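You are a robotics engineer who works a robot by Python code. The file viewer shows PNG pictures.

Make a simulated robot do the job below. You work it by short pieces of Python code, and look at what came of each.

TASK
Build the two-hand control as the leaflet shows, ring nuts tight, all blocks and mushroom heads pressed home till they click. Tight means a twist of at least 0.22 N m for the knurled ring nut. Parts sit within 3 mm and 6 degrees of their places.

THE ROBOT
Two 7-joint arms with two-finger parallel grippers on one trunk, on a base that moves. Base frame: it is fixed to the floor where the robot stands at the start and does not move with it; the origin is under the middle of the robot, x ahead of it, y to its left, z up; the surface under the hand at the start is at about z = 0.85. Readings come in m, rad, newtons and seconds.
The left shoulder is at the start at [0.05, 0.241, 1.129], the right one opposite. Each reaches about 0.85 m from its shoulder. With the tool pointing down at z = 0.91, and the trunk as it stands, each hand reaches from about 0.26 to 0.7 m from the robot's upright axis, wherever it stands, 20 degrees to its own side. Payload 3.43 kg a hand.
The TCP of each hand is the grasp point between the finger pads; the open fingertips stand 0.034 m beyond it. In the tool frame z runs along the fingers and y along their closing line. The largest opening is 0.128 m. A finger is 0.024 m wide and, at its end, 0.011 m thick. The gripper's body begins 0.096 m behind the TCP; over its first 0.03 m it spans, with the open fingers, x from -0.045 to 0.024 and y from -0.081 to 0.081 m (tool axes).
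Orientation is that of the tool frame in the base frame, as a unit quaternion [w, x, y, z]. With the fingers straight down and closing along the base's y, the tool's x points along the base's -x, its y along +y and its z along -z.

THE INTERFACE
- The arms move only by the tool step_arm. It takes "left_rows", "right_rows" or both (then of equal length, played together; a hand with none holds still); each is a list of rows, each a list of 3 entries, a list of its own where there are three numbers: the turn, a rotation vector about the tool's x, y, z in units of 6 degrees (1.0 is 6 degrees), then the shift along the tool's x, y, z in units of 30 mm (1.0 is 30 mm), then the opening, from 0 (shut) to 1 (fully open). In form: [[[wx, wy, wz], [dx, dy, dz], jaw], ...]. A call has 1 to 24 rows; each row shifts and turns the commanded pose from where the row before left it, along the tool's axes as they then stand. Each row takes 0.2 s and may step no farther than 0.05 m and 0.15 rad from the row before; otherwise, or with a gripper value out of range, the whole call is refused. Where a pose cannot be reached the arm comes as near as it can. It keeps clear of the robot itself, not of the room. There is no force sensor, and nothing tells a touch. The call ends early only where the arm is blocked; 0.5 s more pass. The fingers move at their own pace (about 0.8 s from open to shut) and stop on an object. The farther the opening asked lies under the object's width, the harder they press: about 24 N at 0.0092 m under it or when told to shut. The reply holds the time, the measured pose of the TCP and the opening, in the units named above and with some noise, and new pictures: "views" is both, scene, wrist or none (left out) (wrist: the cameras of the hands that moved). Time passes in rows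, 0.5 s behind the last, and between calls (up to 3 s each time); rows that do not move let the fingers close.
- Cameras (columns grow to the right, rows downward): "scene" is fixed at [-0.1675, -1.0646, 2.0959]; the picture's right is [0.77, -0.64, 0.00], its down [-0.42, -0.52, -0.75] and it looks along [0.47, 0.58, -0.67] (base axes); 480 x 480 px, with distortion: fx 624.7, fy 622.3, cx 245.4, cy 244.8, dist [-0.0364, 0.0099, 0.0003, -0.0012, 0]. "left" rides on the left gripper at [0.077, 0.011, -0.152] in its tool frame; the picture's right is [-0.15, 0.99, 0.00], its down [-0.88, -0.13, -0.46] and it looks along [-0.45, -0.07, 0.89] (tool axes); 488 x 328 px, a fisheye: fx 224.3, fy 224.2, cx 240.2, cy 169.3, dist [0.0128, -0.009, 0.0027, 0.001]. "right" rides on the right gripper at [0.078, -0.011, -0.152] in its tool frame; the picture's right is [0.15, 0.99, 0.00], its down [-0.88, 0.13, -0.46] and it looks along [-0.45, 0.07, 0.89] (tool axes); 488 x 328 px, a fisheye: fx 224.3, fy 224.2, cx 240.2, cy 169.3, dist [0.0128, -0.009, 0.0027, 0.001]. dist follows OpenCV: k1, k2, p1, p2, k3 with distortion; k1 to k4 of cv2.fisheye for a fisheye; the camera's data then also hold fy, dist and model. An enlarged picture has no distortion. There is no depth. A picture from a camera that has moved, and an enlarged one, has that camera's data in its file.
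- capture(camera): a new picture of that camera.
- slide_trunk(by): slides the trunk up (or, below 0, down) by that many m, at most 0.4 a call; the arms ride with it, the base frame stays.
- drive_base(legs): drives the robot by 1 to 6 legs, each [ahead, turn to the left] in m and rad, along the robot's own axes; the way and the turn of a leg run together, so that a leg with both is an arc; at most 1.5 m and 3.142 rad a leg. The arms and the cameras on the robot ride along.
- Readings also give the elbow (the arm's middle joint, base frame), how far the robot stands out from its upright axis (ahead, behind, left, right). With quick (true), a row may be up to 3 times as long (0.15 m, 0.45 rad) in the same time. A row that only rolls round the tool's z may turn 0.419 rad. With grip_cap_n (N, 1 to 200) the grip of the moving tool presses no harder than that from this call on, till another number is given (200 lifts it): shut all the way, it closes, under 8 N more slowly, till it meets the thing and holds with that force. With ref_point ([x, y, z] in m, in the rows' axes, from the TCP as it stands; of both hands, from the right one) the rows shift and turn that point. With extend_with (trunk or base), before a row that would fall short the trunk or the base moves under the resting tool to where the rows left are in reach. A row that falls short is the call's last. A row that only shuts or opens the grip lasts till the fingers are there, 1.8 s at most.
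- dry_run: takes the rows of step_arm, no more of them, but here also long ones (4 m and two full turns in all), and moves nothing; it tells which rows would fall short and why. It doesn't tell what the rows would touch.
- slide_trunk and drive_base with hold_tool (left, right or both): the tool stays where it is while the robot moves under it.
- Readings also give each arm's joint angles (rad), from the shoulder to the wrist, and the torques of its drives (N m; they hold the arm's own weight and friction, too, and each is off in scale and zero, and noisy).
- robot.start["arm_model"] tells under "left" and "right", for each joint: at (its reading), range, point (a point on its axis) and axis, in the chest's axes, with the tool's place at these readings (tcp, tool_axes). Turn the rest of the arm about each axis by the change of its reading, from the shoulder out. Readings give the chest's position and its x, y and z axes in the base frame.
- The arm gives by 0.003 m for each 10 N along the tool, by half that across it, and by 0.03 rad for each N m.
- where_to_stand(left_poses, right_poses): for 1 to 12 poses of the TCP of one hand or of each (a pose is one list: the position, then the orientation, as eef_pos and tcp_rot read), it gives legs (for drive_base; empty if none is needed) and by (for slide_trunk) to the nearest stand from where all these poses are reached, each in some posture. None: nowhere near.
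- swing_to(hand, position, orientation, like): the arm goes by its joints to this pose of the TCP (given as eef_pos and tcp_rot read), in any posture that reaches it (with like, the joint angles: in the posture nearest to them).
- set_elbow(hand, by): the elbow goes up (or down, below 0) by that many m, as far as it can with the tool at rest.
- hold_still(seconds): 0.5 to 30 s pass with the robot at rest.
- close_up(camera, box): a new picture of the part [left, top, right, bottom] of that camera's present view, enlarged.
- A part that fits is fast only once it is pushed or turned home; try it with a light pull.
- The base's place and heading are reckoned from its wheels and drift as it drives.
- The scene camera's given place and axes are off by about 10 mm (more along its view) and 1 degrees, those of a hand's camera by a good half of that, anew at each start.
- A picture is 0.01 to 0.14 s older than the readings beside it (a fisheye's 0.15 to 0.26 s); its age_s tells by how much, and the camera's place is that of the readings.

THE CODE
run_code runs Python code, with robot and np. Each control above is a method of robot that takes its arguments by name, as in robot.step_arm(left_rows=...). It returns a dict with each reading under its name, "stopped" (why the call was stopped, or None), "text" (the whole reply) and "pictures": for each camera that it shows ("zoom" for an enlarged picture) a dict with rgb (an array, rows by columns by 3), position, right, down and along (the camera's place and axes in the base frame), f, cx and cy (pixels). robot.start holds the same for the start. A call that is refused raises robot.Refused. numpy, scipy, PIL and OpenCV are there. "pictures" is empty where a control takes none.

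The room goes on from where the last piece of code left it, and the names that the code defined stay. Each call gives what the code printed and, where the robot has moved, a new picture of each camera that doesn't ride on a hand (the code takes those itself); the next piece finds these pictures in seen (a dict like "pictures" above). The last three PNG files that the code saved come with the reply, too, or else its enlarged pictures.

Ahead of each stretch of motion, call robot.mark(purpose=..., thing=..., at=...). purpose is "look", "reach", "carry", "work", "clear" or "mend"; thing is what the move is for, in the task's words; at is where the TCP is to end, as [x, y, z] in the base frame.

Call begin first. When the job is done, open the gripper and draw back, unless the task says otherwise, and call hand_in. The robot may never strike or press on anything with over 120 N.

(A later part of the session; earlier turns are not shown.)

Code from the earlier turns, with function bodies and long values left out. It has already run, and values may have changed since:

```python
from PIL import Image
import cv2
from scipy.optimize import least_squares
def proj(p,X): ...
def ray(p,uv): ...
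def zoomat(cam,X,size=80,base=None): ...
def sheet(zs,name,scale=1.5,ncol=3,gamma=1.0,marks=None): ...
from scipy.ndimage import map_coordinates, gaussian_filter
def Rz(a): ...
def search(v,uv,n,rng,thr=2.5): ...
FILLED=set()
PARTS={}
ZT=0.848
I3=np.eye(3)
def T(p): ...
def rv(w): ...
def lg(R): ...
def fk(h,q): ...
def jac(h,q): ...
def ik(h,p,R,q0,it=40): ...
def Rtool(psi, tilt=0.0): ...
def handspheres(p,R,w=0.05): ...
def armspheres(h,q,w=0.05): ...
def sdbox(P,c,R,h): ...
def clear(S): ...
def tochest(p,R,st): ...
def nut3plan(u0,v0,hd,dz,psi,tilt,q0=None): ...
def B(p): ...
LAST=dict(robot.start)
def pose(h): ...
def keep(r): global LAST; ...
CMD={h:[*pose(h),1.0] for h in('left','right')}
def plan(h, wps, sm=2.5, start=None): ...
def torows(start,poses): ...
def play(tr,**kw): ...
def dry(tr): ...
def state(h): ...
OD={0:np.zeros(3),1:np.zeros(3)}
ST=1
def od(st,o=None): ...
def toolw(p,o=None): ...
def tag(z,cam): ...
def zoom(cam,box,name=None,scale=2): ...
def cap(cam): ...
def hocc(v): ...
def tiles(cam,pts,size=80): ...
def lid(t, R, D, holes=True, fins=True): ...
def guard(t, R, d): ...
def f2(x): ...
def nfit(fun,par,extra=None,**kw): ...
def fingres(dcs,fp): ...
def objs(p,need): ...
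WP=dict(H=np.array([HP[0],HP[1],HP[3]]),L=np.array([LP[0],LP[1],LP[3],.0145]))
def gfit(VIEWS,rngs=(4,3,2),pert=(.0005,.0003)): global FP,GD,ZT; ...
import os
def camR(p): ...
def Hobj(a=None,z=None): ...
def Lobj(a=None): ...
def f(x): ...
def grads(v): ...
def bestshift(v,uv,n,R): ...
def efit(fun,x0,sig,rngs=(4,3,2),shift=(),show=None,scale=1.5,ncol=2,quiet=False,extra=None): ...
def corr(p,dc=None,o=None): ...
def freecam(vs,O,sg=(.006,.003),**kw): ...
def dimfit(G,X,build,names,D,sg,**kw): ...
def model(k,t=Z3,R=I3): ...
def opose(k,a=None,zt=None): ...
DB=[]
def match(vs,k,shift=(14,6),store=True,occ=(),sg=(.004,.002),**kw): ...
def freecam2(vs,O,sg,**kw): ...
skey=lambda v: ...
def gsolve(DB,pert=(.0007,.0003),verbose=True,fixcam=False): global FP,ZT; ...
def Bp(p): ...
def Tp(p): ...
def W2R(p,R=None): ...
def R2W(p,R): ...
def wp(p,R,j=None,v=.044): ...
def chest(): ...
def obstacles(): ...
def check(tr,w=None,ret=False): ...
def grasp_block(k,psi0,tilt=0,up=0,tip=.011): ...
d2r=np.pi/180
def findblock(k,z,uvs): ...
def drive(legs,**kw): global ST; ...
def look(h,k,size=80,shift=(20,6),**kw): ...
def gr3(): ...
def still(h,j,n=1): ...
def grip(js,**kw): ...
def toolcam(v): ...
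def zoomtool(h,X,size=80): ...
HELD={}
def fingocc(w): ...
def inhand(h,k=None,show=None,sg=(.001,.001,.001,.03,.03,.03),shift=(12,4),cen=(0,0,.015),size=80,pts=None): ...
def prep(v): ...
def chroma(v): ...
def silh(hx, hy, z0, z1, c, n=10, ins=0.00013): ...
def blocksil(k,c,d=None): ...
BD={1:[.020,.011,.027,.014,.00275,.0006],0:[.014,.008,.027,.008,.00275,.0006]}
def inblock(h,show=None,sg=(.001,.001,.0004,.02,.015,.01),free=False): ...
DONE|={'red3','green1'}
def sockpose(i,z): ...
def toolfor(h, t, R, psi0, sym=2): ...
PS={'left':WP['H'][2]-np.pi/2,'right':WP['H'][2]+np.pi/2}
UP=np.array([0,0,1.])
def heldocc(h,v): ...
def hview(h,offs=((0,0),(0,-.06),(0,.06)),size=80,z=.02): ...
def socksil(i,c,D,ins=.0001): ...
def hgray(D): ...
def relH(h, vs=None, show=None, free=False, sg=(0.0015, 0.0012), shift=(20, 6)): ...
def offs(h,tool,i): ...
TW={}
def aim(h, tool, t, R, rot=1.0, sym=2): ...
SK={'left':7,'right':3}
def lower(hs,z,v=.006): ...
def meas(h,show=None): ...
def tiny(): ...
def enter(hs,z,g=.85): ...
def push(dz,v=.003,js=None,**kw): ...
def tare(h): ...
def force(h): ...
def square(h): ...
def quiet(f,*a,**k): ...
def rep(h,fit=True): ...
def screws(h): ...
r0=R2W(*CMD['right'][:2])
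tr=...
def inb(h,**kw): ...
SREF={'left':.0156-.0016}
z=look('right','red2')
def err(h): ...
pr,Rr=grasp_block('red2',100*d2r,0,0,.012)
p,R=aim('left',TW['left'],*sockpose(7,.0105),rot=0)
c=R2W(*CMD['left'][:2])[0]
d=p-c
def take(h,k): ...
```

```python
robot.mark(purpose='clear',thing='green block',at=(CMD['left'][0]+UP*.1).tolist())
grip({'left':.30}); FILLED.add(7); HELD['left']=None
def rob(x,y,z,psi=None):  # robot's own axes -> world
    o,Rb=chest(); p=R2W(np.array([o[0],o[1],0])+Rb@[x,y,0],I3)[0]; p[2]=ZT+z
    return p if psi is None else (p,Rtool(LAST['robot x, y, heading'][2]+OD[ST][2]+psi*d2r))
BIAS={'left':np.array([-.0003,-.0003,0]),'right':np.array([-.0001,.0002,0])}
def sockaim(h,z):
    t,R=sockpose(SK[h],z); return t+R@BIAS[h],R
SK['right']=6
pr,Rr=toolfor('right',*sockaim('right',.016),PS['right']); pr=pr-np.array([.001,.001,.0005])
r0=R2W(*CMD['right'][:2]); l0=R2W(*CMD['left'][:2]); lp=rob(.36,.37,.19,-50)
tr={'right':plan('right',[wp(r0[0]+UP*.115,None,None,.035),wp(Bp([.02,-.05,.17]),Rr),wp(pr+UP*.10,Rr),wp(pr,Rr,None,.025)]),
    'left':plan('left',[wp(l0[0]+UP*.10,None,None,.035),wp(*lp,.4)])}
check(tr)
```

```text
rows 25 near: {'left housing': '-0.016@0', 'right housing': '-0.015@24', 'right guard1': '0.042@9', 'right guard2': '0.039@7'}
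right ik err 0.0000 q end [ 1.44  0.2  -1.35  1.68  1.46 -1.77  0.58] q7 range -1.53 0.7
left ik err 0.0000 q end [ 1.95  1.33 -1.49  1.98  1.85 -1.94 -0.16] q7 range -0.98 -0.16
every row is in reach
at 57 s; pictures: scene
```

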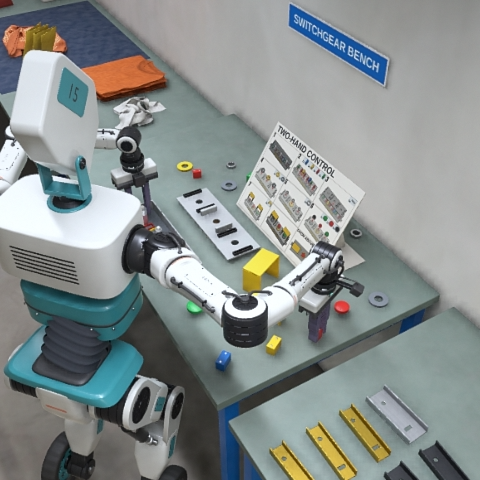

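```python
def resample(h,t,n):
    P=[CMD[h]]+t; out=[]
    for s in np.arange(1,n+1)*len(t)/n:
        i=min(int(s),len(t)-1); a=s-i; A,Bq=P[i],P[i+1]; out.append([A[0]+(Bq[0]-A[0])*a,A[1]@rv(lg(A[1].T@Bq[1])*a),A[2]+(Bq[2]-A[2])*a])
    return out
def go(tr,**kw):
    return play({h:resample(h,t,24) if 24<len(t)<=26 else t for h,t in tr.items()},**kw)
robot.mark(purpose='carry',thing='red block',at=pr.tolist())
go(tr,grip_cap_n=200); tare('right'); state('right'); rep('right')
sheet([zoomtool('right',[0,0,.04],60),zoomat('scene',Bp([0,.14,.03]),60),zoomat('left',Bp([0,.14,.03]),50)],'a.png',1,3)
```

```text
right p [0.5501 0.2604 0.9173] err mm [1.11 1.65 2.72] rot mrad [ 1.9 -0.1 -2.2] w 0.0269 q [ 1.62  0.22 -1.55  1.66  1.61 -1.59  0.58] tau [14.1  -0.17  6.63  0.17 -0.11 -0.02  0.01]
right bottom [ 0.62  1.   18.1 ] rot [ 6. -1. -2.] F [0. 0. 0.] in hand [-0.72 -0.19 47.08] w 0.0269
at 62 s; pictures: scene, a.png
```

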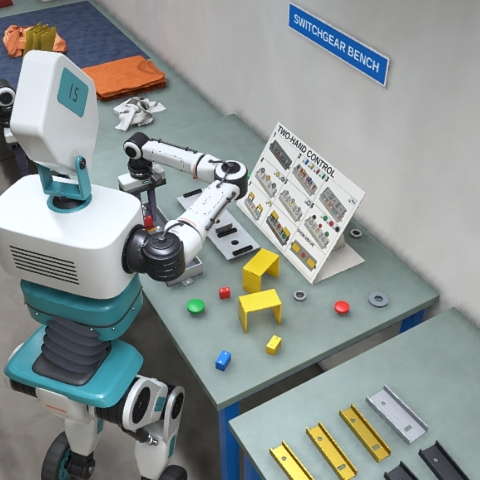

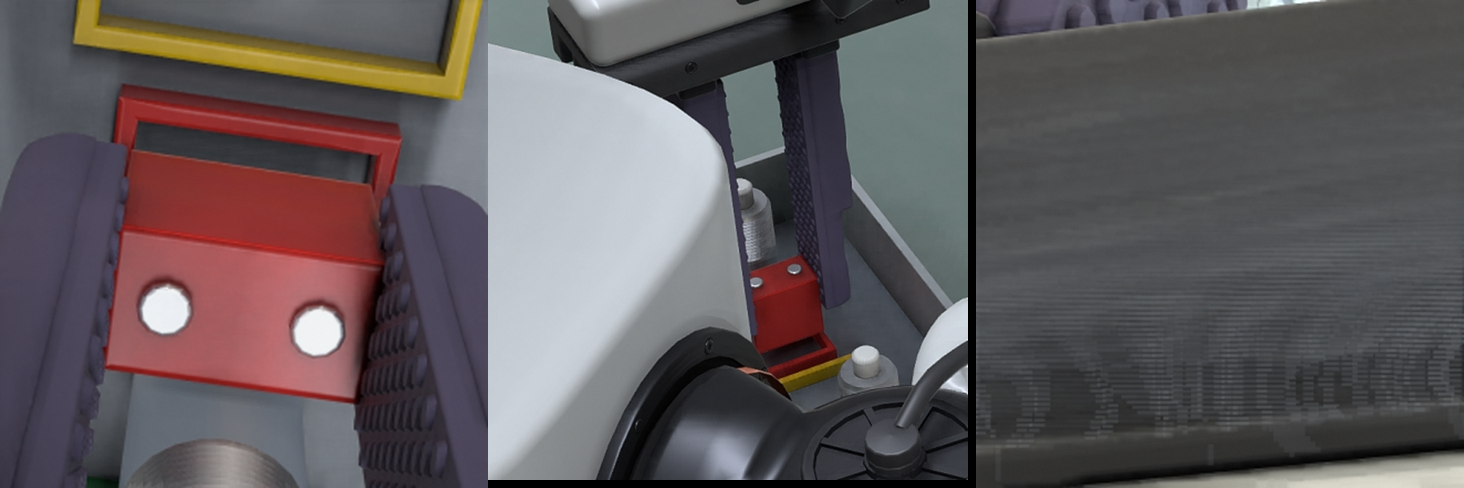

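```python
def screws(h):
    k,t0,R0=HELD[h]; v=chroma(zoomtool(h,t0+R0@[0,0,.027],60)); c=toolcam(v); sp=BD[k in('blue','yellow')][3]; out=[]
    a=np.arange(48)*2*np.pi/48; n=np.c_[np.cos(a),np.sin(a)]
    im=v['rgb'].astype(float); m=gaussian_filter((im.min(2)+5)/(im.max(2)+5),1); nn,lab,st,ce=cv2.connectedComponentsWithStats(((m>.8)&(im.min(2)>90)).astype(np.uint8))
    for s in(-1,1):
        uv=proj(c,t0+R0@[s*sp,0,.028])[0]; i=min([i for i in range(1,nn) if 900<st[i,4]<5000],key=lambda i:np.linalg.norm(ce[i]-uv)); c0=ce[i]; r0=np.sqrt(st[i,4]/np.pi)+2
        o,ok=search(v,c0+n*r0,n,5); A=np.c_[np.ones(48),n,np.cos(2*a),np.sin(2*a)][ok]; y=o[ok]; w=np.ones(len(y))
        for it in range(5): x=np.linalg.lstsq(A*w[:,None],y*w,rcond=None)[0]; w=1/np.sqrt(1+((y-A@x)/.4)**2)
        out.append(c0+x[1:3])
    d=ray(c,out); d=d/d[:,2:]; L=2*sp/np.linalg.norm(d[0]-d[1]); return c['position']+L*d.mean(0)
print([screws('right')*1e3 for i in range(2)]); HELD['right'][1][2]=.0475; SREF.pop('right'); rep('right')
def enter(hs,z=.009,g=.75):
    tr={}
    for h in hs:
        p,R=aim(h,TW[h],*sockaim(h,z),rot=(0,0,.5)); c=R2W(*CMD[h][:2])[0]; d=p-c; d[:2]*=g; top=max(0,-d[2]-(.0145-z))
        tr[h]=plan(h,[wp(c+[d[0],d[1],-top],R,None,.002),wp(c+d,R,None,.003)],sm=1)
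    play(tr)
enter(['right']); rep('right'); tiny()
```

```text
[array([-0.025 , -0.2031, 18.0145]), array([-0.0165, -0.2059, 17.9936])]
right bottom [ 0.5   1.16 17.68] rot [ 3.  0. -2.] F [0. 0. 0.] in hand [-0.88 -0.07 47.5 ] w 0.0269
right bottom [ 0.62 -0.64  9.79] rot [-14.  -0.  -1.] F [-0.2 -0.3  4. ] in hand [-0.23 -0.15 47.22] w 0.0269
at 63 s; pictures: scene, t.png
```

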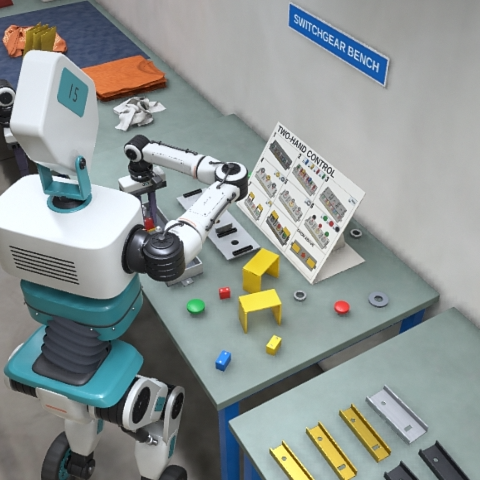

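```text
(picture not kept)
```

```python
def press(h,d,over=.007):
    robot.mark(purpose='work',thing=NAME(HELD[h][0]),at=(CMD[h][0]-UP*(d[2]-.0055)).tolist())
    F=max(0,force(h)[2]-1.5); push({h:-(d[2]-.0055+over-F/2500)},v=.004); return rep(h)
def pulltest(h,d,k=2400):
    F=force(h)[2]; push({h:max(0,(F-1.5))/k+.0005},v=.005); d1=rep(h); z0=HELD[h][1][2]
    grip({h:0},grip_cap_n=1); push({h:.003+max(0,force(h)[2]-1)/4000},v=.0015); d2=rep(h)
    print('block rose mm',round((d2[2]-d1[2])*1e3,2),'fingers slid mm',round((HELD[h][1][2]-z0)*1e3,2)); return d2[2]-d1[2],HELD[h][1][2]-z0
NAME=lambda k:k.rstrip('1234')+' block'
d=press('right',offs('right',TW['right'],6)[0])
if d[2]<.007: pulltest('right',d)
sheet([zoomtool('right',[0,0,.04],60)],'a.png',1,1)
```

```text
right red2 bottom vs socket mm [ 0.62 -0.64  9.79] rot mrad [-14.   -0.2  -1.1]
right bottom [-0.1   0.01  5.4 ] rot [-15.   0.  -1.] F [-0.8 -0.8 17.2] in hand [-0.3  -0.13 47.07] w 0.0269
right bottom [-0.05 -0.57  5.58] rot [-35.  -1.  -0.] F [0.1 1.1 1.9] in hand [ 0.3  -0.18 46.88] w 0.0269
right bottom [ 0.07 -0.57  5.14] rot [-49.  -0.  -1.] F [-0.3 -0.2 -4.5] in hand [ 0.18 -0.31 50.01] w 0.0278
block rose mm -0.44 fingers slid mm 3.12
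at 67 s; pictures: scene, a.png
```

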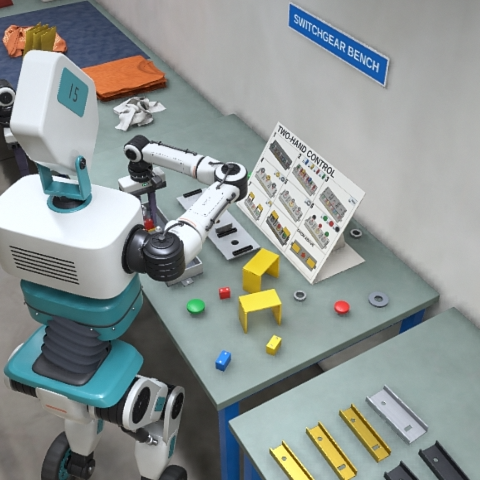

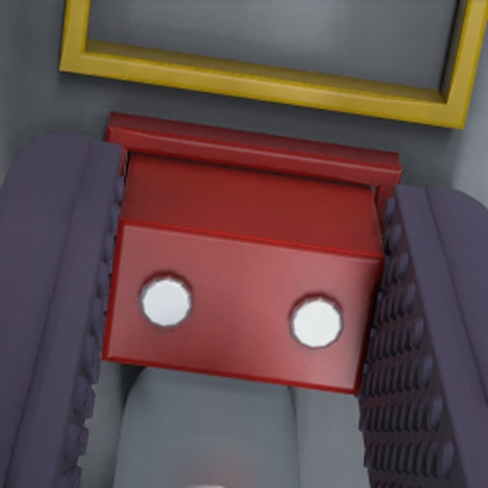

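```python
def inb(h,tilt=True,**kw):
    square(h); s=screws(h); k,t,R=HELD[h]
    if h in SREF: HELD[h][1]=t+[0,0,s[2]-SREF[h]]
    SREF[h]=s[2]; return inblock(h,sg=(.001,.0005,.00005,.002,.012 if tilt else .0005,.004),**kw)
def rep(h,tilt=False):
    quiet(inb,h,tilt)
    d,r=quiet(meas,h); print(h,'bottom',(d*1e3).round(2),'rot',(r*1e3).round(0),'F',force(h).round(1),'in hand',(HELD[h][1]*1e3).round(2),'w',LAST[h+'_grip_width']); return d
def release(h,j):
    robot.mark(purpose='clear',thing=NAME(HELD[h][0]),at=(CMD[h][0]+UP*.1).tolist()); grip({h:j}); FILLED.add(SK[h]); HELD[h]=None
release('right',.30)
r0=R2W(*CMD['right'][:2]); rp=rob(.40,-.10,.18,100)
tr={'right':plan('right',[wp(r0[0]+UP*.11,None,None,.035),wp(*rp,.5)])}; check(tr)
go(tr,grip_cap_n=200)
hv=hview('right',((0,-.05),(0,.03),(0,.12)),90); match(hv,'H',shift=(14,6,4)); gsolve(DB,verbose=0)
robot.mark(purpose='reach',thing='green block',at=[*PARTS['green2'][:2],.896])
r=drive([[0,float(-68*d2r)]])
sheet(hv,'a.png',1,3)
```

```text
rows 13 near: {'right housing': '-0.018@0'}
right ik err 0.0000 q end [ 1.73  0.52 -1.31  1.84  1.8  -1.86 -0.37] q7 range -0.37 0.59
every row is in reach
fit 134:0.38/95% 140:0.34/96% 69:0.27/88%
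[0.1972, 0.0447, -0.583] [0.1968, 0.0472, 1.1303] bench [-0.3108 -0.1836  0.2791] -23.4
at 74 s; pictures: scene, a.png
```

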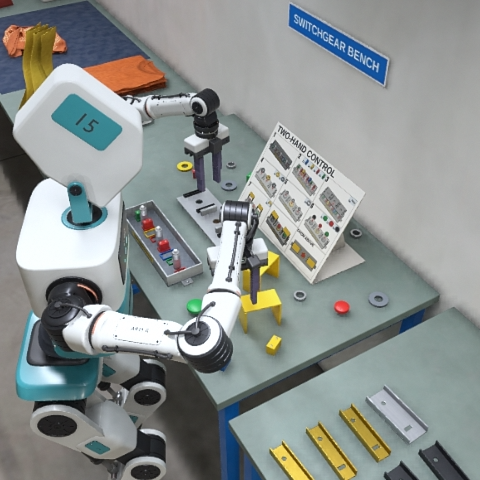

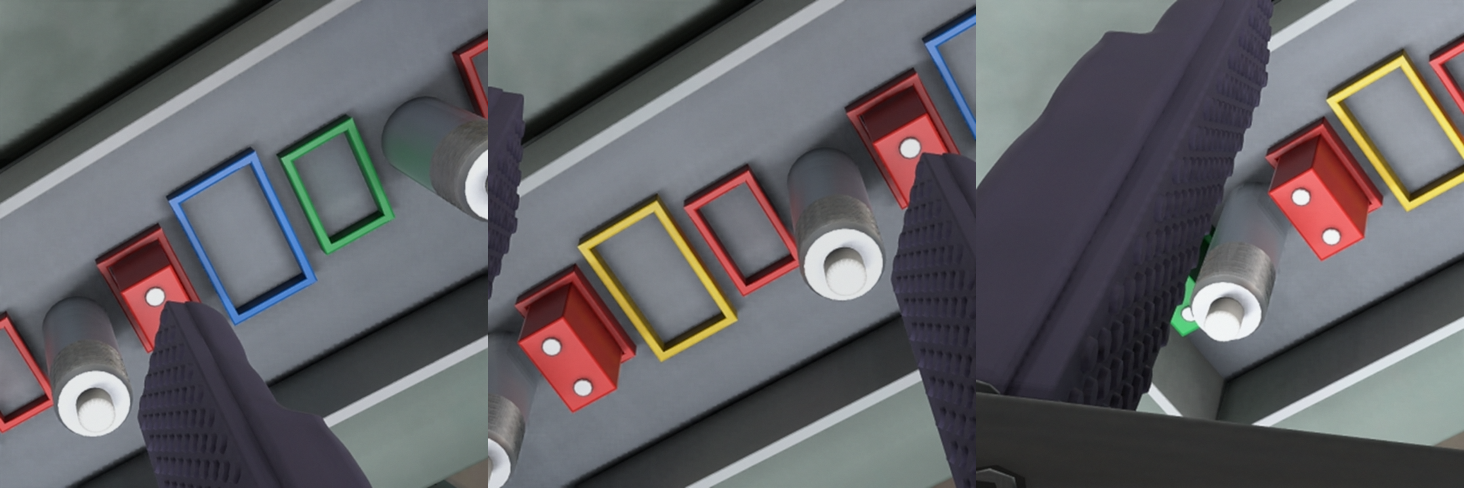

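```python
def overlay(h,name=None,s=1.8):
    p=cap(h); im=cv2.resize(p['rgb'],None,fx=s,fy=s,interpolation=cv2.INTER_CUBIC); c=corr(p)
    for k in list(PARTS)+['H','L']:
        if k in DONE: continue
        for uv in proj(c,model(k,*opose(k))[0][::2,:3]):
            if abs(uv).max()<2000: cv2.circle(im,tuple(int((a+.5)*s) for a in uv),0,(255,0,255),-1)
    return im
Image.fromarray(np.hstack([overlay('left'),overlay('right')])).save('a.png')
```

```text
at 74 s; pictures: a.png
```

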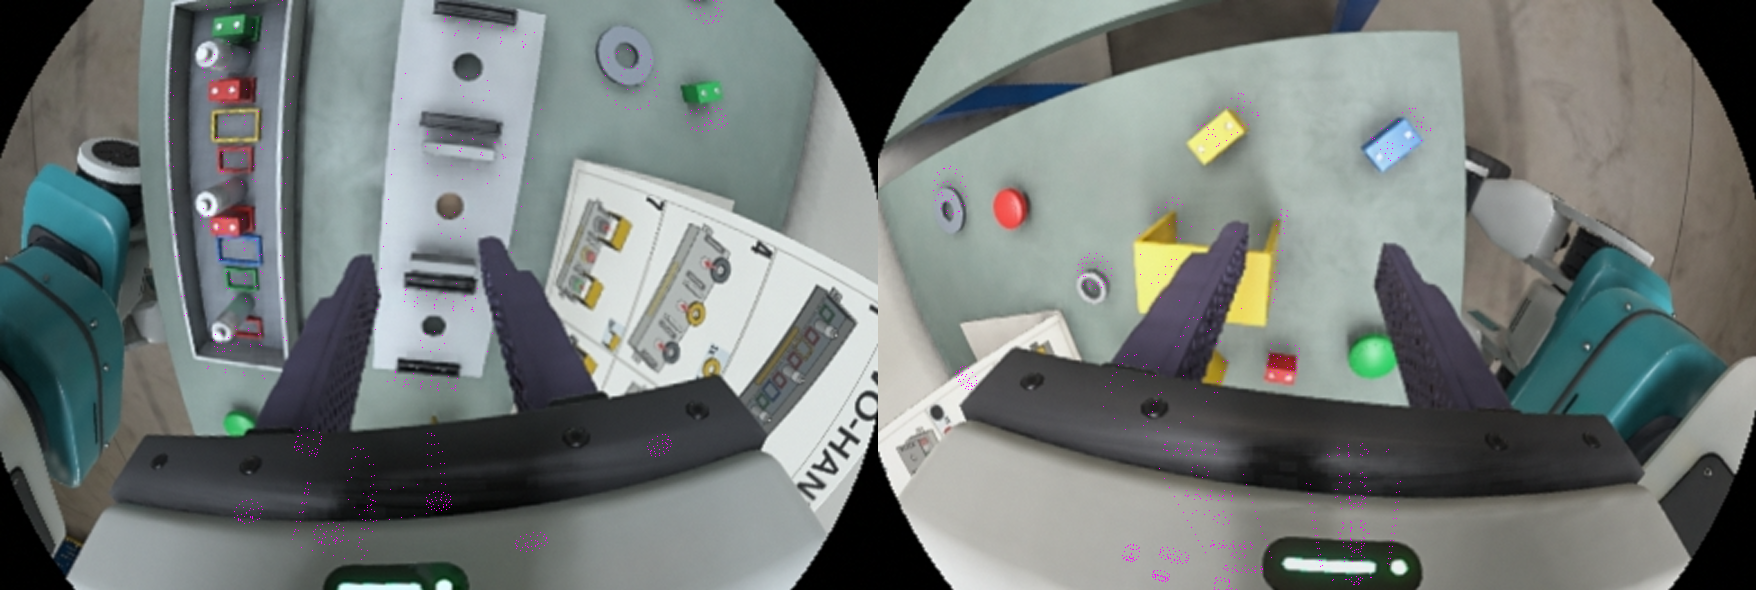

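```python
def odfit(obs):
    def r(o): return np.concatenate([proj(corr(v,o=o),X)[0]-np.array(uv) for v,X,uv in obs])
    so=least_squares(r,OD[ST],loss='soft_l1'); OD[ST]=so.x; print('od',so.x,so.fun.round(1))
a=cap('left'); b=cap('right'); tl,Rl_=opose('L'); k=1/1.8
odfit([(a,opose('gring1')[0]+[0,0,.007],(626*k,55*k)),(a,tl+Rl_@[0,.115,0],(468*k,66*k)),(a,tl,(450*k,205*k)),(a,tl+Rl_@[0,-.115,0],(433*k,325*k)),
  (b,opose('yellow')[0]+[0,0,.027],(335*k,138*k)),(b,opose('blue')[0]+[0,0,.027],(514*k,146*k)),(b,opose('nut1')[0]+[0,0,.01],(214*k,288*k)),(b,opose('gring2')[0]+[0,0,.007],(73*k,210*k))])
match(tiles('left',[(0,.1,.03),(0,0,.03),(0,-.1,.03)],90),'H',shift=(14,6,4)); match(tiles('left',[(.19,.07,.02),(.19,-.04,.02)],90),'L',shift=(14,6,4))
for h,k in(('left','gring1'),('left','green2'),('right','yellow'),('right','blue'),('right','nut1'),('right','gring2'),('right','red1')): z=look(h,k,70,sg=(.004,.003))
gsolve(DB,verbose=1); print(Tp(opose('green2')[0]),np.degrees(PARTS['green2'][2]-WP['H'][2]),np.degrees(LAST['robot x, y, heading'][2]+OD[ST][2]-WP['H'][2]),Tp(R2W(chest()[0],I3)[0]))
pl,Rl=grasp_block('green2',-70*d2r,0,.035,.012); pr,Rr=grasp_block('blue',110*d2r,0,.04,.012)
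tr={'left':plan('left',[wp(Bp([.30,.14,.15]),Rl,.4),wp(pl+UP*.03,Rl,.4),wp(pl,Rl,.4,.03)]),'right':plan('right',[wp(pr+UP*.075,Rr,.5),wp(pr,Rr,.5,.03)])}
check(tr); tiny()
```

```text
od [ 0.0014 -0.0064 -0.016 ] [ 0.7 -0.1 -0.2  0.3 -0.6  0.7 -0.2  0.8  0.7  0.2  0.1  0.3 -0.7  0.7 -2.4  0.9]
fit 145:0.20/96% 203:0.17/99% 177:0.17/96%
fit 98:0.35/91% 90:0.32/94%
left gring1 fit 58:0.34/94%
left green2 fit 48:0.59/77%
right yellow fit 56:0.33/87%
right blue fit 60:0.44/81%
right nut1 fit 55:0.41/83%
right gring2 fit 62:0.17/95%
right red1 fit 34:0.18/91%
left [-5.61  3.58  2.6   1.69  1.53  1.03] [0.38 0.38 0.39 0.1  0.2  0.41]
right [-10.73  -5.54  -0.97  -1.26   8.14   3.63] [0.36 0.34 0.35 0.09 0.19 0.41]
scene [ 5.44  4.06  3.43 -1.85 -1.47 11.99] [0.19 0.46 0.4  0.76 0.51 0.56]
zt [851.25] [0.43]
fp [-0.38  1.12 -0.84] [0.05 0.1  0.38]
H [ 533.97  178.73 -162.47] [0.29 0.26 0.6 ]
od1 [-0.81  4.52 10.65] [0.32 0.31 0.56]
od2 [-0.83  4.68 12.24] [0.32 0.3  0.55]
od3 [  1.8   -6.03 -16.9 ] [0.38 0.35 0.64]
rms [0.3 0.2 0.2 0.3 0.2 0.3 0.5 0.4 0.7 0.4 0.4 0.5 0.4 0.5 0.6 0.5 0.7 0.6 0.7 1.  0.9 0.7 0.9 0.6 0.5 0.7 1.  1.2 1.  0.7 0.8 0.6 1.  0.5 0.8 0.8 0.5
 1.1 1.2 1.2 0.7 1.1 0.8 0.5 1.1 0.6 0.8 1.  1.2 0.8 0.7 1.1 0.9 0.5 0.9 0.9 0.9 0.7 0.9 0.7 0.5 0.6 1.  0.6 0.9 0.7 0.8 1.  0.7 0.8 0.9 0.8 0.6 0.9
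 0.4 0.3 0.4 0.8 0.8 1.1 1.  1.2 2.  1.4 0.8 1.4 0.7]
[0.4017 0.147  0.    ] 27.695465447743135 -25.063000489401713 [-0.3118 -0.1847  0.279 ]
rows 12 near: {'left leaf': '0.039@9'}
left ik err 0.0000 q end [ 1.68  1.03 -1.63  0.74  1.58 -1.64 -0.94] q7 range -0.94 -0.19
right ik err 0.0000 q end [ 1.56  0.78 -1.41  2.15  1.65 -1.7  -1.24] q7 range -1.24 -0.42
every row is in reach
at 74 s; pictures: scene, t.png
```

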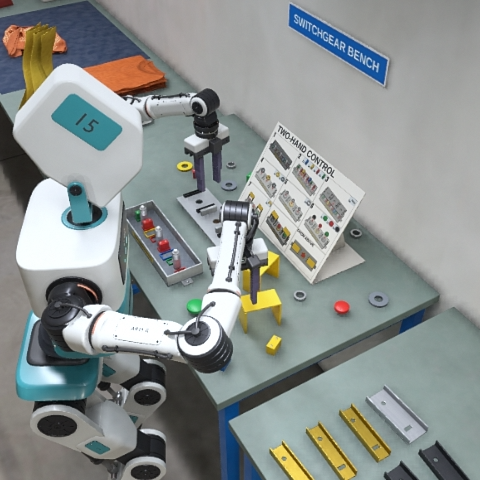

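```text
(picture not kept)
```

```python
robot.mark(purpose='reach',thing='green block and blue block',at=pl.tolist())
go(tr)
for h in CMD: state(h)
zs=[look('left','green2'),look('right','blue')]; look('left','nut2'); look('left','gring1'); gsolve(DB,verbose=0)
print(grasp_block('green2',-70*d2r,0,.035,.012)[0]-pl,grasp_block('blue',110*d2r,0,.04,.012)[0]-pr)
sheet(zs,'a.png',1,2)
```

```text
left p [0.949  0.271  0.9318] err mm [-1.85 -0.91 -0.42] rot mrad [ 1.6  3.1 -1. ] w 0.0511 q [ 1.67  1.04 -1.6   0.75  1.56 -1.65 -0.94] tau [11.93 -0.72  4.23  0.54 -0.05 -0.05 -0.02]
right p [ 0.41   -0.2853  0.9368] err mm [-1.28 -0.8  -0.42] rot mrad [ 0.3  2.6 -0.3] w 0.0639 q [ 1.61  0.79 -1.46  2.15  1.67 -1.68 -1.25] tau [11.36  0.59  6.   -0.03 -0.07  0.06 -0.04]
left green2 fit 44:0.38/86%
right blue fit 46:0.27/82%
left nut2 fit 36:0.39/80%
left gring1 fit 50:0.14/84%
[-0.0004 -0.0002  0.    ] [-0.      0.0001  0.    ]
at 77 s; pictures: scene, a.png
```

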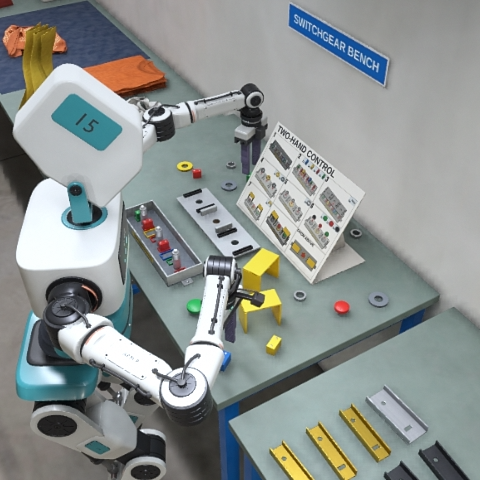

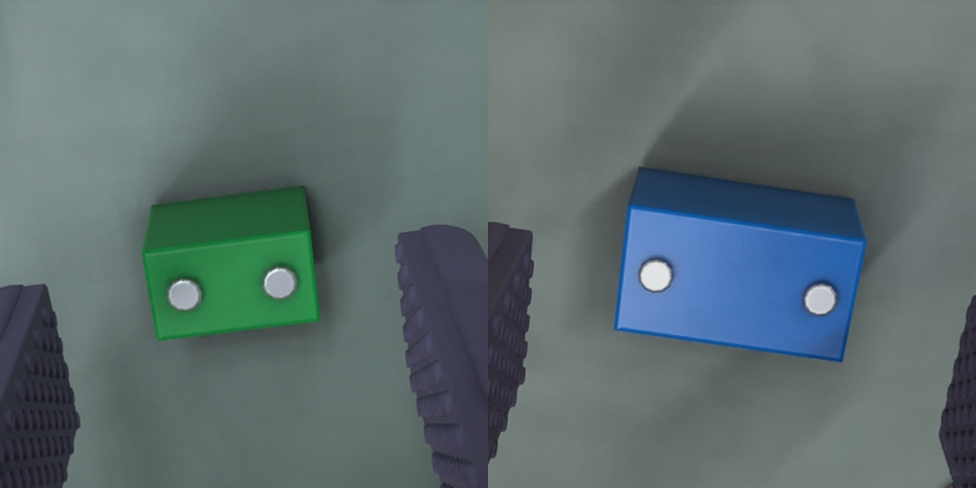

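```python
def pickblocks(d):
    tr={}
    for h,(k,psi) in d.items():
        p,R=grasp_block(k,psi*d2r,0,0,.012); tr[h]=plan(h,[wp(p-err(h)*.7,R,(2*BD[k in('blue','yellow')][0]+.016)/.128,.016)])
    robot.mark(purpose='reach',thing=' and '.join(NAME(k) for k,_ in d.values()),at=p.tolist())
    play(tr); grip({h:0 for h in d},grip_cap_n=200)
    for h,(k,psi) in d.items(): take(h,k); inb(h,False); print('screws z',SREF[h]*1e3,'diff',(HELD[h][1][2]-SREF[h])*1e3,'w',LAST[h+'_grip_width'])
pickblocks({'left':('green2',-70),'right':('blue',110)})
r0=R2W(*CMD['right'][:2]); l0=R2W(*CMD['left'][:2])
def preturn(p,dh):  # where a hand should be now, to be at p after a turn by dh
    o=R2W(chest()[0],I3)[0]; q=o+Rz(-dh)@(np.array(p)-o); return q
dh=23*d2r
tr={'left':plan('left',[wp(l0[0]+UP*.07,None,None,.03),wp(Bp([.25,.12,.16]),None),wp(preturn(Bp([.03,0,.16]),dh),Rtool(PS['left']-dh))]),'right':plan('right',[wp(r0[0]+UP*.115,Rtool(PS['right']),None,.03)])}
check(tr); print(Tp(preturn(Bp([.03,0,.16]),dh))); tiny()
```

```text
fit 68:0.41/88%
left green2 in hand mm [-1.84 -0.42 47.39] change [-3.43 -0.41 -0.01  0.28  0.07 -0.14  0.    0.    0.    0.    0.22  0.08] up [ 0.0021  0.0003 -1.    ] x [0.0001 1.     0.0003]
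screws z 18.272742828388004 diff 29.115492763161388 w 0.027
fit 66:0.50/78%
right blue in hand mm [-0.8  -0.07 46.62] change [-0.68 -0.07 -0.01  0.11  0.07  0.19  0.    0.    0.    0.    0.01  0.08] up [-0.0012  0.0001 -1.    ] x [ 0.0002 -1.     -0.0001]
screws z 18.371331294153332 diff 28.25201634810874 w 0.039
rows 16 near: {'left leaf': '0.039@2'}
left ik err 0.0000 q end [ 1.86  0.93 -1.45  2.2   1.92 -1.74 -0.22] q7 range -0.95 -0.22
right ik err 0.0000 q end [ 1.78  0.76 -1.39  2.08  1.87 -1.77 -0.64] q7 range -1.21 -0.64
every row is in reach
[ 0.0753 -0.148   0.16  ]
at 80 s; pictures: scene, t.png
```

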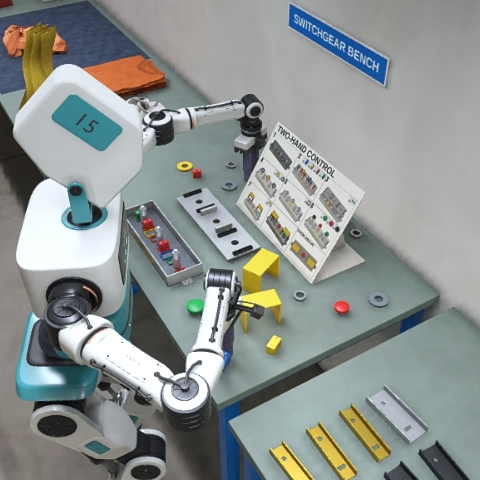

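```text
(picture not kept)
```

```python
inb('left',True,show='a.png'); inb('right',True,show='b.png')
a=np.array(Image.open('a.png')); b=np.array(Image.open('b.png')); Image.fromarray(np.hstack([a,b])).save('a.png'); os.remove('b.png'); print(screws('left'),screws('right'))
```

```text
fit 66:0.32/96%
left green2 in hand mm [-1.68 -0.38 47.25] change [ 0.04 -0.39  0.   -0.16  8.24  2.41  0.    0.    0.    0.    0.22 -0.01] up [-0.0062 -0.0002 -1.    ] x [-0.0024  1.     -0.0002]
fit 65:0.21/93%
right blue in hand mm [-0.48 -0.13 46.15] change [ 0.27 -0.13 -0.   -0.21  3.82  1.57  0.    0.    0.    0.    0.    0.08] up [-0.005  -0.0002 -1.    ] x [ 0.0016 -1.      0.0002]
[-0.001  -0.0001  0.0181] [-0.0003 -0.0001  0.0181]
at 80 s; pictures: a.png
```

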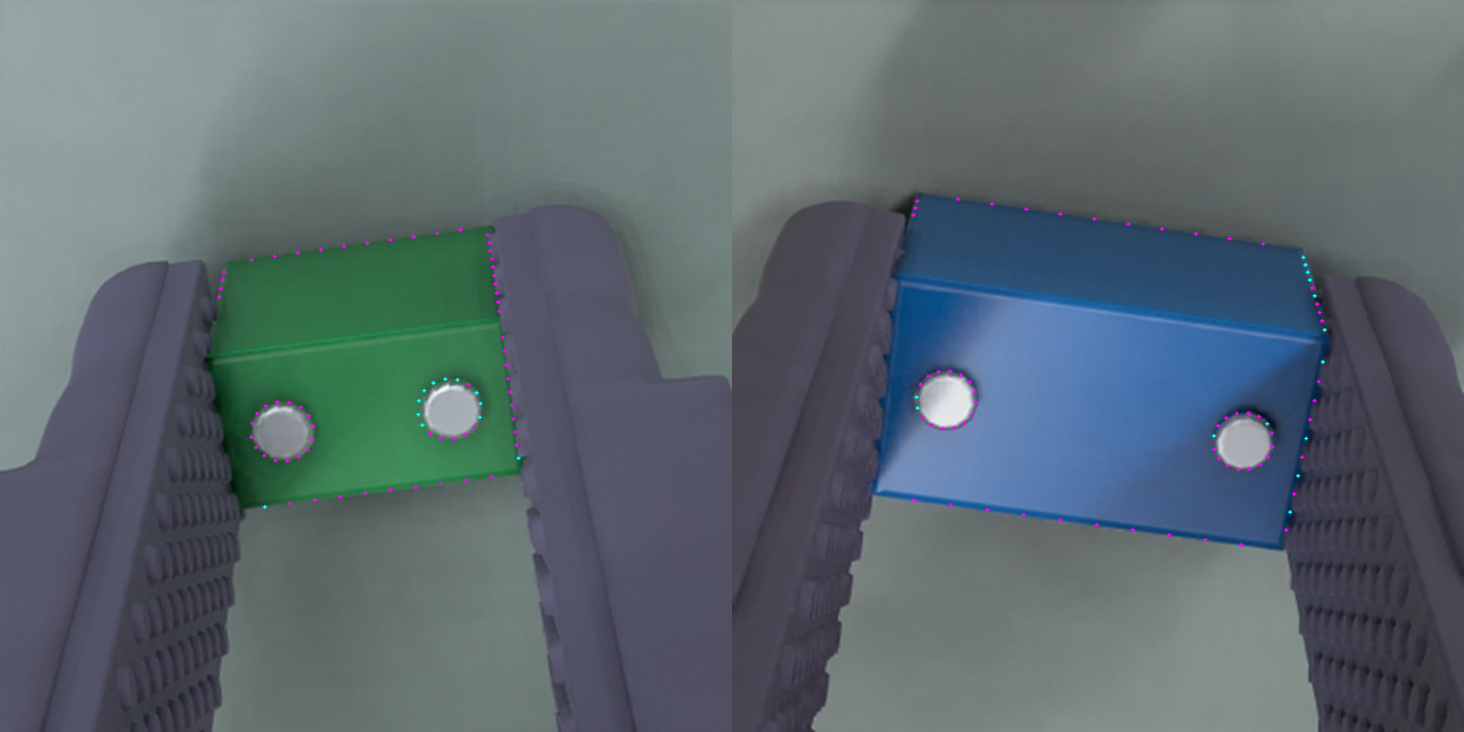

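```python
DB[:]=[d for d in DB if d['k']!='green2']; gsolve(DB,verbose=0)
def inb(h,tilt=True,**kw):
    square(h); s=screws(h); k,t,R=HELD[h]; top=t+R@[0,0,.028]
    HELD[h][1]=t+[0 if tilt else s[0]-top[0]+SREF.get(h+'x',0),s[1]-top[1],s[2]-top[2]]
    if tilt:
        inblock(h,sg=(.001,.00002,.00002,.0005,.008,.003),**kw); k,t,R=HELD[h]; SREF[h+'x']=(t+R@[0,0,.028])[0]-s[0]
    SREF[h]=s[2]
for h in CMD: inb(h); print(SREF[h+'x'])
BIAS={'left':np.array([0,-.0002,0]),'right':np.array([0,.0001,0])}
robot.mark(purpose='carry',thing='green block and blue block',at=sockpose(1,.06)[0].tolist())
go(tr); r=drive([[0,float(dh)]])
OD[ST]=OD[ST]+.33*(OD[2]-OD[3])
Image.fromarray(np.hstack([overlay('left'),overlay('right')])).save('a.png')
```

```text
fit 58:0.28/87%
left green2 in hand mm [-1.26 -0.15 46.03] change [ 0.45 -0.   -0.   -0.02 -2.45  1.63  0.    0.    0.    0.    0.16  0.06] up [-0.0037 -0.     -1.    ] x [-0.0016  1.     -0.    ]
-0.00032847768117259726
fit 66:0.27/95%
right blue in hand mm [-0.52 -0.1  46.1 ] change [-0.08  0.   -0.   -0.01  2.3   1.41  0.    0.    0.    0.    0.02  0.04] up [-0.0073 -0.     -1.    ] x [ 0.0014 -1.      0.    ]
-0.0003405473270478817
[0.1961, 0.0459, -0.198] [0.1968, 0.0453, 1.1297] bench [-0.311  -0.1863  0.2783] -3.0
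at 85 s; pictures: scene, a.png
```

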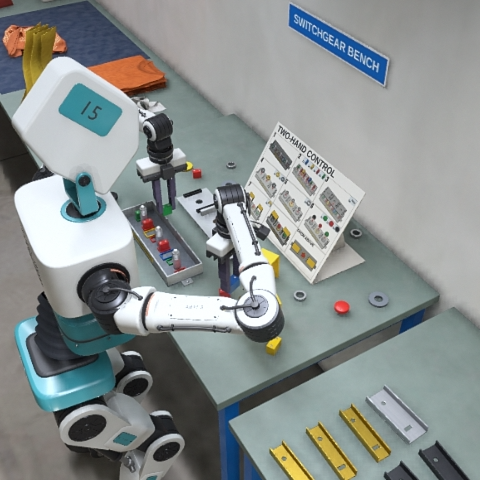

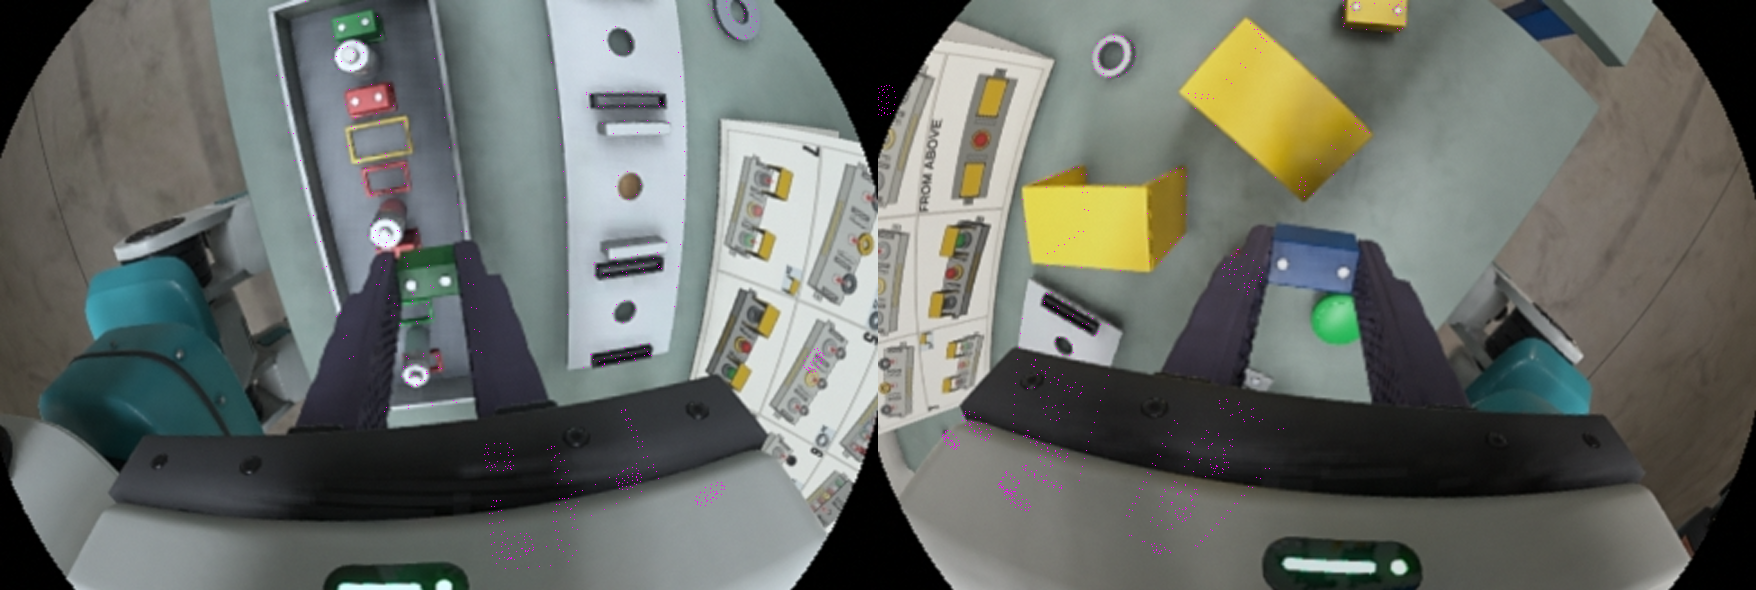

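```python
hv=tiles('left',[(0,.11,.03),(0,.04,.03)],90); match(hv,'H',shift=(20,6,4),occ=heldocc('left',hv[0])); match(tiles('left',[(.19,.07,.02),(.19,-.04,.02)],90),'L',shift=(20,6,4)); look('right','nut1',70)
gsolve(DB,verbose=0); print(OD[ST])
def tohover(h,i,via=(),z=.0165,lift=None):
    SK[h]=i; p,R=toolfor(h,*sockaim(h,z),PS[h]); p=p-W2R(p,I3)[1].T@err(h)*.5; c=R2W(*CMD[h][:2])[0]
    w=([wp(c+UP*lift,None,None,.035)] if lift else [])+[wp(Bp(v),R) for v in via]+[wp(p+UP*.095,R),wp(p,R,None,.025)]
    tohover.p=p; return plan(h,w)
tr={'left':tohover('left',1)}; check(tr)
robot.mark(purpose='carry',thing='green block',at=tohover.p.tolist())
go(tr); tare('left'); state('left'); rep('left',True)
sheet([zoomtool('left',[0,0,.04],60)],'a.png',1,1)
```

```text
fit 103:0.25/84% 123:0.34/92%
fit 103:0.23/95% 123:0.21/95%
right nut1 fit 51:0.35/88%
[-0.0003 -0.0013 -0.0031]
rows 9 near: {'left housing': '-0.016@8'}
left ik err 0.0000 q end [ 1.73  0.65 -1.65  2.29  1.68 -1.5   0.1 ] q7 range -0.19 0.1
every row is in reach
left p [0.518  0.0936 0.9141] err mm [-2.61 -0.67 -0.14] rot mrad [-2.4 -1.3  5.7] w 0.027 q [ 1.72  0.65 -1.64  2.3   1.67 -1.5   0.13] tau [10.01  0.4   5.05 -0.32 -0.09  0.   -0.1 ]
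left bottom [-2.23 -1.47 22.42] rot [-7.  1.  1.] F [0. 0. 0.] in hand [-1.08 -0.11 45.03] w 0.027
at 87 s; pictures: scene, a.png
```

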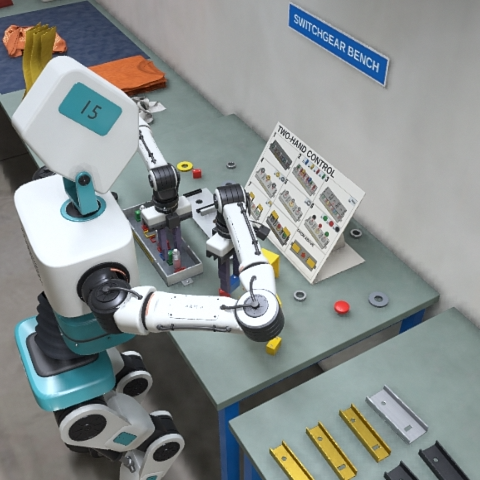

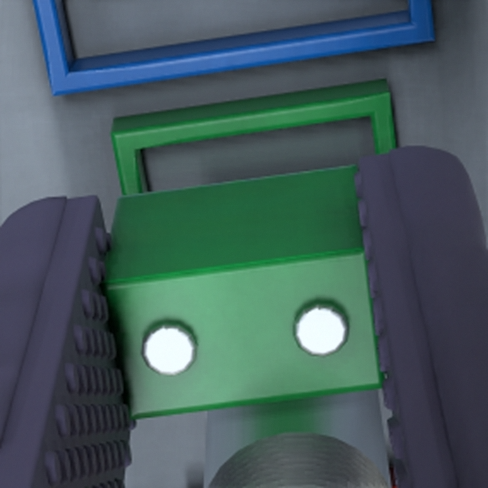

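```python
TW['left']=relH('left',show='a.png'); offs('left',TW['left'],1); offs('left',toolw(cap('left')),1)
im=Image.open('a.png'); im.resize((im.width*3//4,im.height*3//4),Image.LANCZOS).save('a.png'); print(LAST['left_eef_pos'],CMD['left'][0],tohover.p,LAST['chest position'])
```

```text
fit 87:0.35/100% 11:0.29/100% 99:0.24/97% 6:0.33/100% 23:0.20/100% 18:0.42/100%
left tool fix [ 1.13  2.94 -4.35  0.08 -0.31  5.05  0.    0.    0.    0.  ] sd [0.79 0.65 0.44 0.02 0.02 0.09 0.   0.   0.   0.  ]
left green2 bottom vs socket mm [-2.23 -1.47 22.42] rot mrad [-7.2  1.3  1.2]
left green2 bottom vs socket mm [-2.34 -1.18 17.36] rot mrad [-7.8 -1.8  5.6]
[0.5167, 0.0938, 0.9148] [0.5206 0.0943 0.9143] [0.52   0.093  0.9143] [0.1972, 0.0453, 1.1312]
at 87 s; pictures: a.png
```

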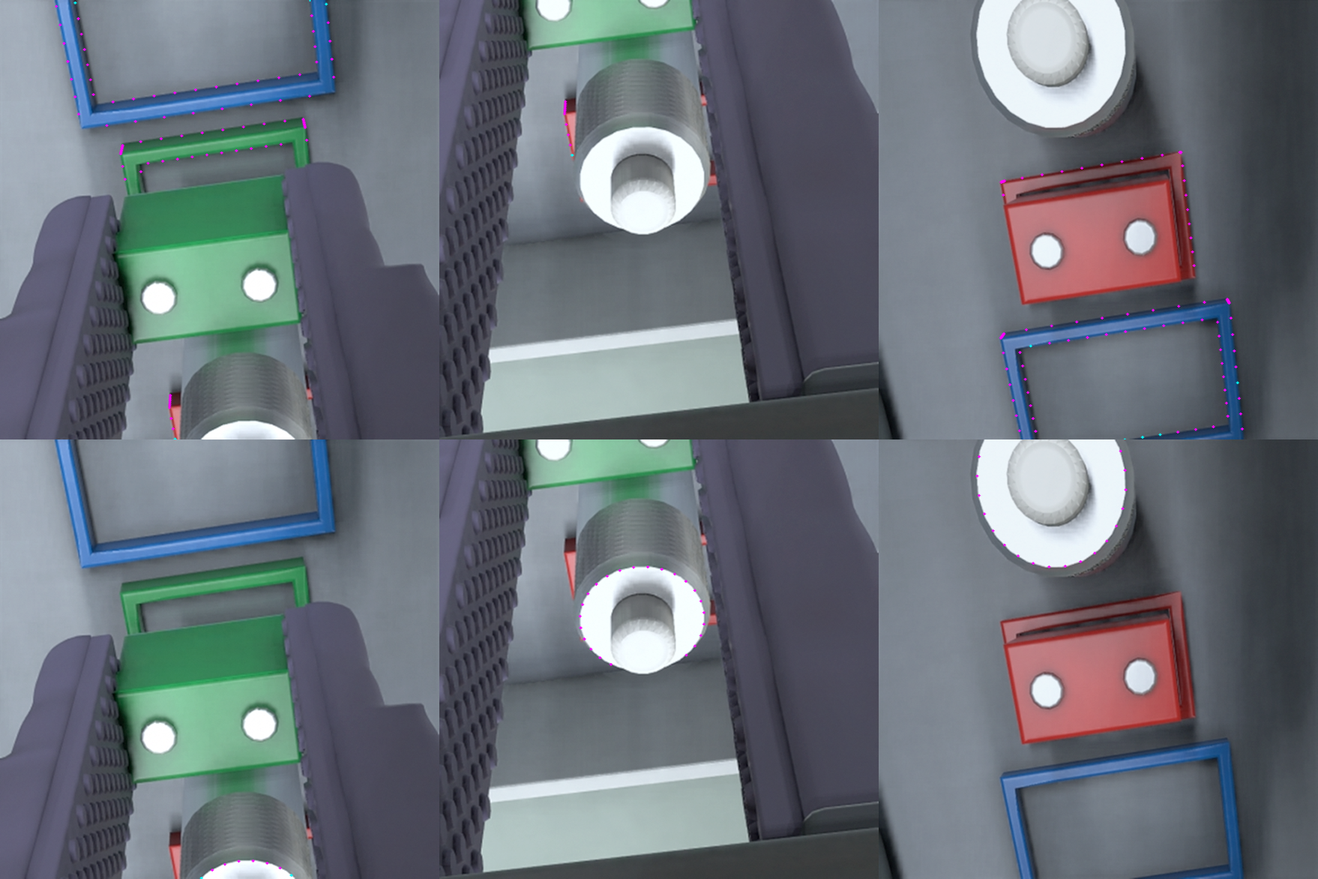

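```python
print(LAST['time']); keep(robot.hold_still(seconds=.5)); print(LAST['time']); state('left'); tare('left'); rep('left',True); print(relH.x*1e3); tiny()
```

```text
86.8
87.3
left p [0.5179 0.0938 0.9143] err mm [-2.67 -0.44  0.06] rot mrad [-2.2 -1.   5.6] w 0.027 q [ 1.72  0.65 -1.64  2.3   1.67 -1.5   0.13] tau [10.74  0.25  5.26 -0.5   0.01 -0.11 -0.06]
left bottom [-1.96 -1.66 17.44] rot [-9.  0.  1.] F [0. 0. 0.] in hand [-1.11 -0.11 45.13] w 0.027
[-0.6369  1.4709 -4.4019  0.3988 -0.7385 -0.0239  0.      0.      0.      0.    ]
at 87 s; pictures: scene, t.png
```

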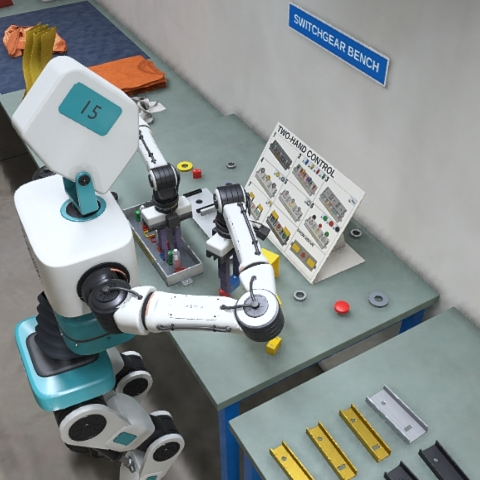

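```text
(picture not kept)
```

```python
_play=play
def play(tr,rest=2,**kw):
    n=max(len(t) for t in tr.values())
    if n+rest<=24 or n>24: return _play({h:t+[t[-1]]*(n+rest-len(t)) for h,t in tr.items()},**kw)
    _play(tr,**kw); return keep(robot.hold_still(seconds=.5))
def grip(js,**kw): return _play({h:still(h,j) for h,j in js.items()},**kw)
first={}
for d in DB:
    v=d['v']; first.setdefault((v['cam'],v.get('st',0)),skey(v))
n0=len(DB); DB[:]=[d for d in DB if d['v']['cam']=='scene' or first[(d['v']['cam'],d['v'].get('st',0))]==skey(d['v'])]
hv=hview('left'); match(hv,'H',occ=heldocc('left',hv[0])); gsolve(DB,verbose=2); print(n0,len(DB))
rep('left',True)
lower(['left'],.0145); rep('left',True); tiny()
```

```text
fit 27:0.83/66% 23:0.26/100% 39:0.25/92%
left [-6.88  2.99  2.78  1.84  1.4   0.19] [0.37 0.41 0.46 0.11 0.2  0.46]
right [-10.26  -6.85  -1.4   -0.96   8.46   2.58] [0.47 0.45 0.47 0.11 0.21 0.47]
scene [ 4.81  3.7   3.48 -1.32 -3.22  9.56] [0.21 0.5  0.44 0.82 0.56 0.64]
zt [852.1] [0.48]
fp [-0.33  1.36 -1.08] [0.05 0.12 0.39]
H [ 533.82  178.7  -162.56] [0.3  0.26 0.64]
left( [-0.52  0.33 -0.09 -0.01  0.04  0.36]
od1 [-0.46  4.89 11.6 ] [0.37 0.35 0.67]
left( [-1.39  0.38 -0.82 -0.73  1.25 -0.61]
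right [ 0.53 -0.28 -0.71  0.94 -0.64 -0.04]
right [ 0.33  0.73  0.3   0.07  0.12 -0.67]
od2 [-0.24  4.17 13.91] [0.39 0.38 0.66]
right [-1.41  2.74  1.9  -0.03  0.63 -1.1 ]
left( [ 1.88 -0.9  -0.71  0.08 -0.79  1.  ]
od3 [  1.58  -6.21 -16.57] [0.39 0.36 0.64]
left( [ 2.1  -1.53  0.72 -0.44  0.99 -0.67]
right [ 0.17 -2.05 -1.81 -0.3  -0.17  1.81]
od4 [-0.11 -1.52 -4.58] [0.38 0.34 0.69]
left( [-1.73  0.33 -1.54 -1.23 -1.09  0.14]
right [ 1.39 -0.57  0.48 -0.19 -0.81 -0.41]
left( [-1.1  -0.85  2.56  0.51  0.33  0.11]
rms [0.3 0.2 0.2 0.3 0.2 0.3 0.5 0.4 0.6 0.4 0.5 0.5 0.4 0.5 0.6 0.5 0.7 0.6 0.7 1.  0.9 0.6 0.9 0.6 0.5 0.7 1.1 1.2 0.9 0.6 0.9 0.6 0.8 0.5 0.8 0.6 0.5
 1.1 1.1 1.2 0.6 1.2 0.8 0.5 1.1 0.5 0.7 1.1 0.6 1.  0.8 0.9 0.7 0.5 0.6 0.4 0.3 0.3 0.8 0.8 1.2 1.1 2.  1.4 0.8 1.3 0.6 0.6 0.6 0.5 1.  1.6 0.7 1.
 0.7]
93 74
left bottom [-1.92 -1.65 17.5 ] rot [-9. -0.  1.] F [0. 0. 0.] in hand [-0.92 -0.03 44.76] w 0.027
left bottom [ 1.14 -0.29 13.86] rot [-7.  1.  1.] F [0.2 0.4 0.6] in hand [-0.92 -0.03 44.85] w 0.027
at 88 s; pictures: scene, t.png
```

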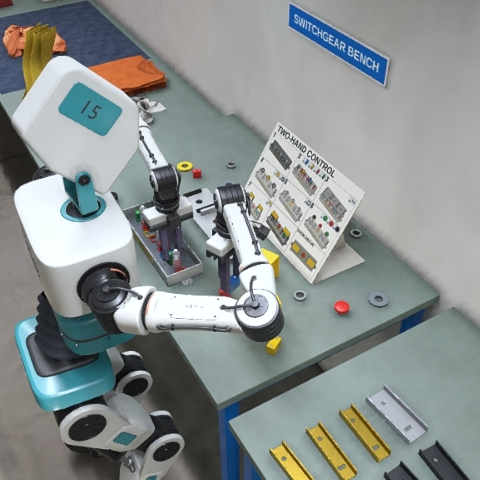

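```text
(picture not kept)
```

```python
import inspect
enter(['left'],g=.7); d=rep('left'); sheet([zoomtool('left',[0,0,.04],60)],'a.png',1,1)
```

```text
left bottom [0.22 0.45 8.64] rot [-3.  6. -5.] F [-0.2  0.2  2. ] in hand [-0.54  0.06 43.98] w 0.027
at 90 s; pictures: scene, a.png
```

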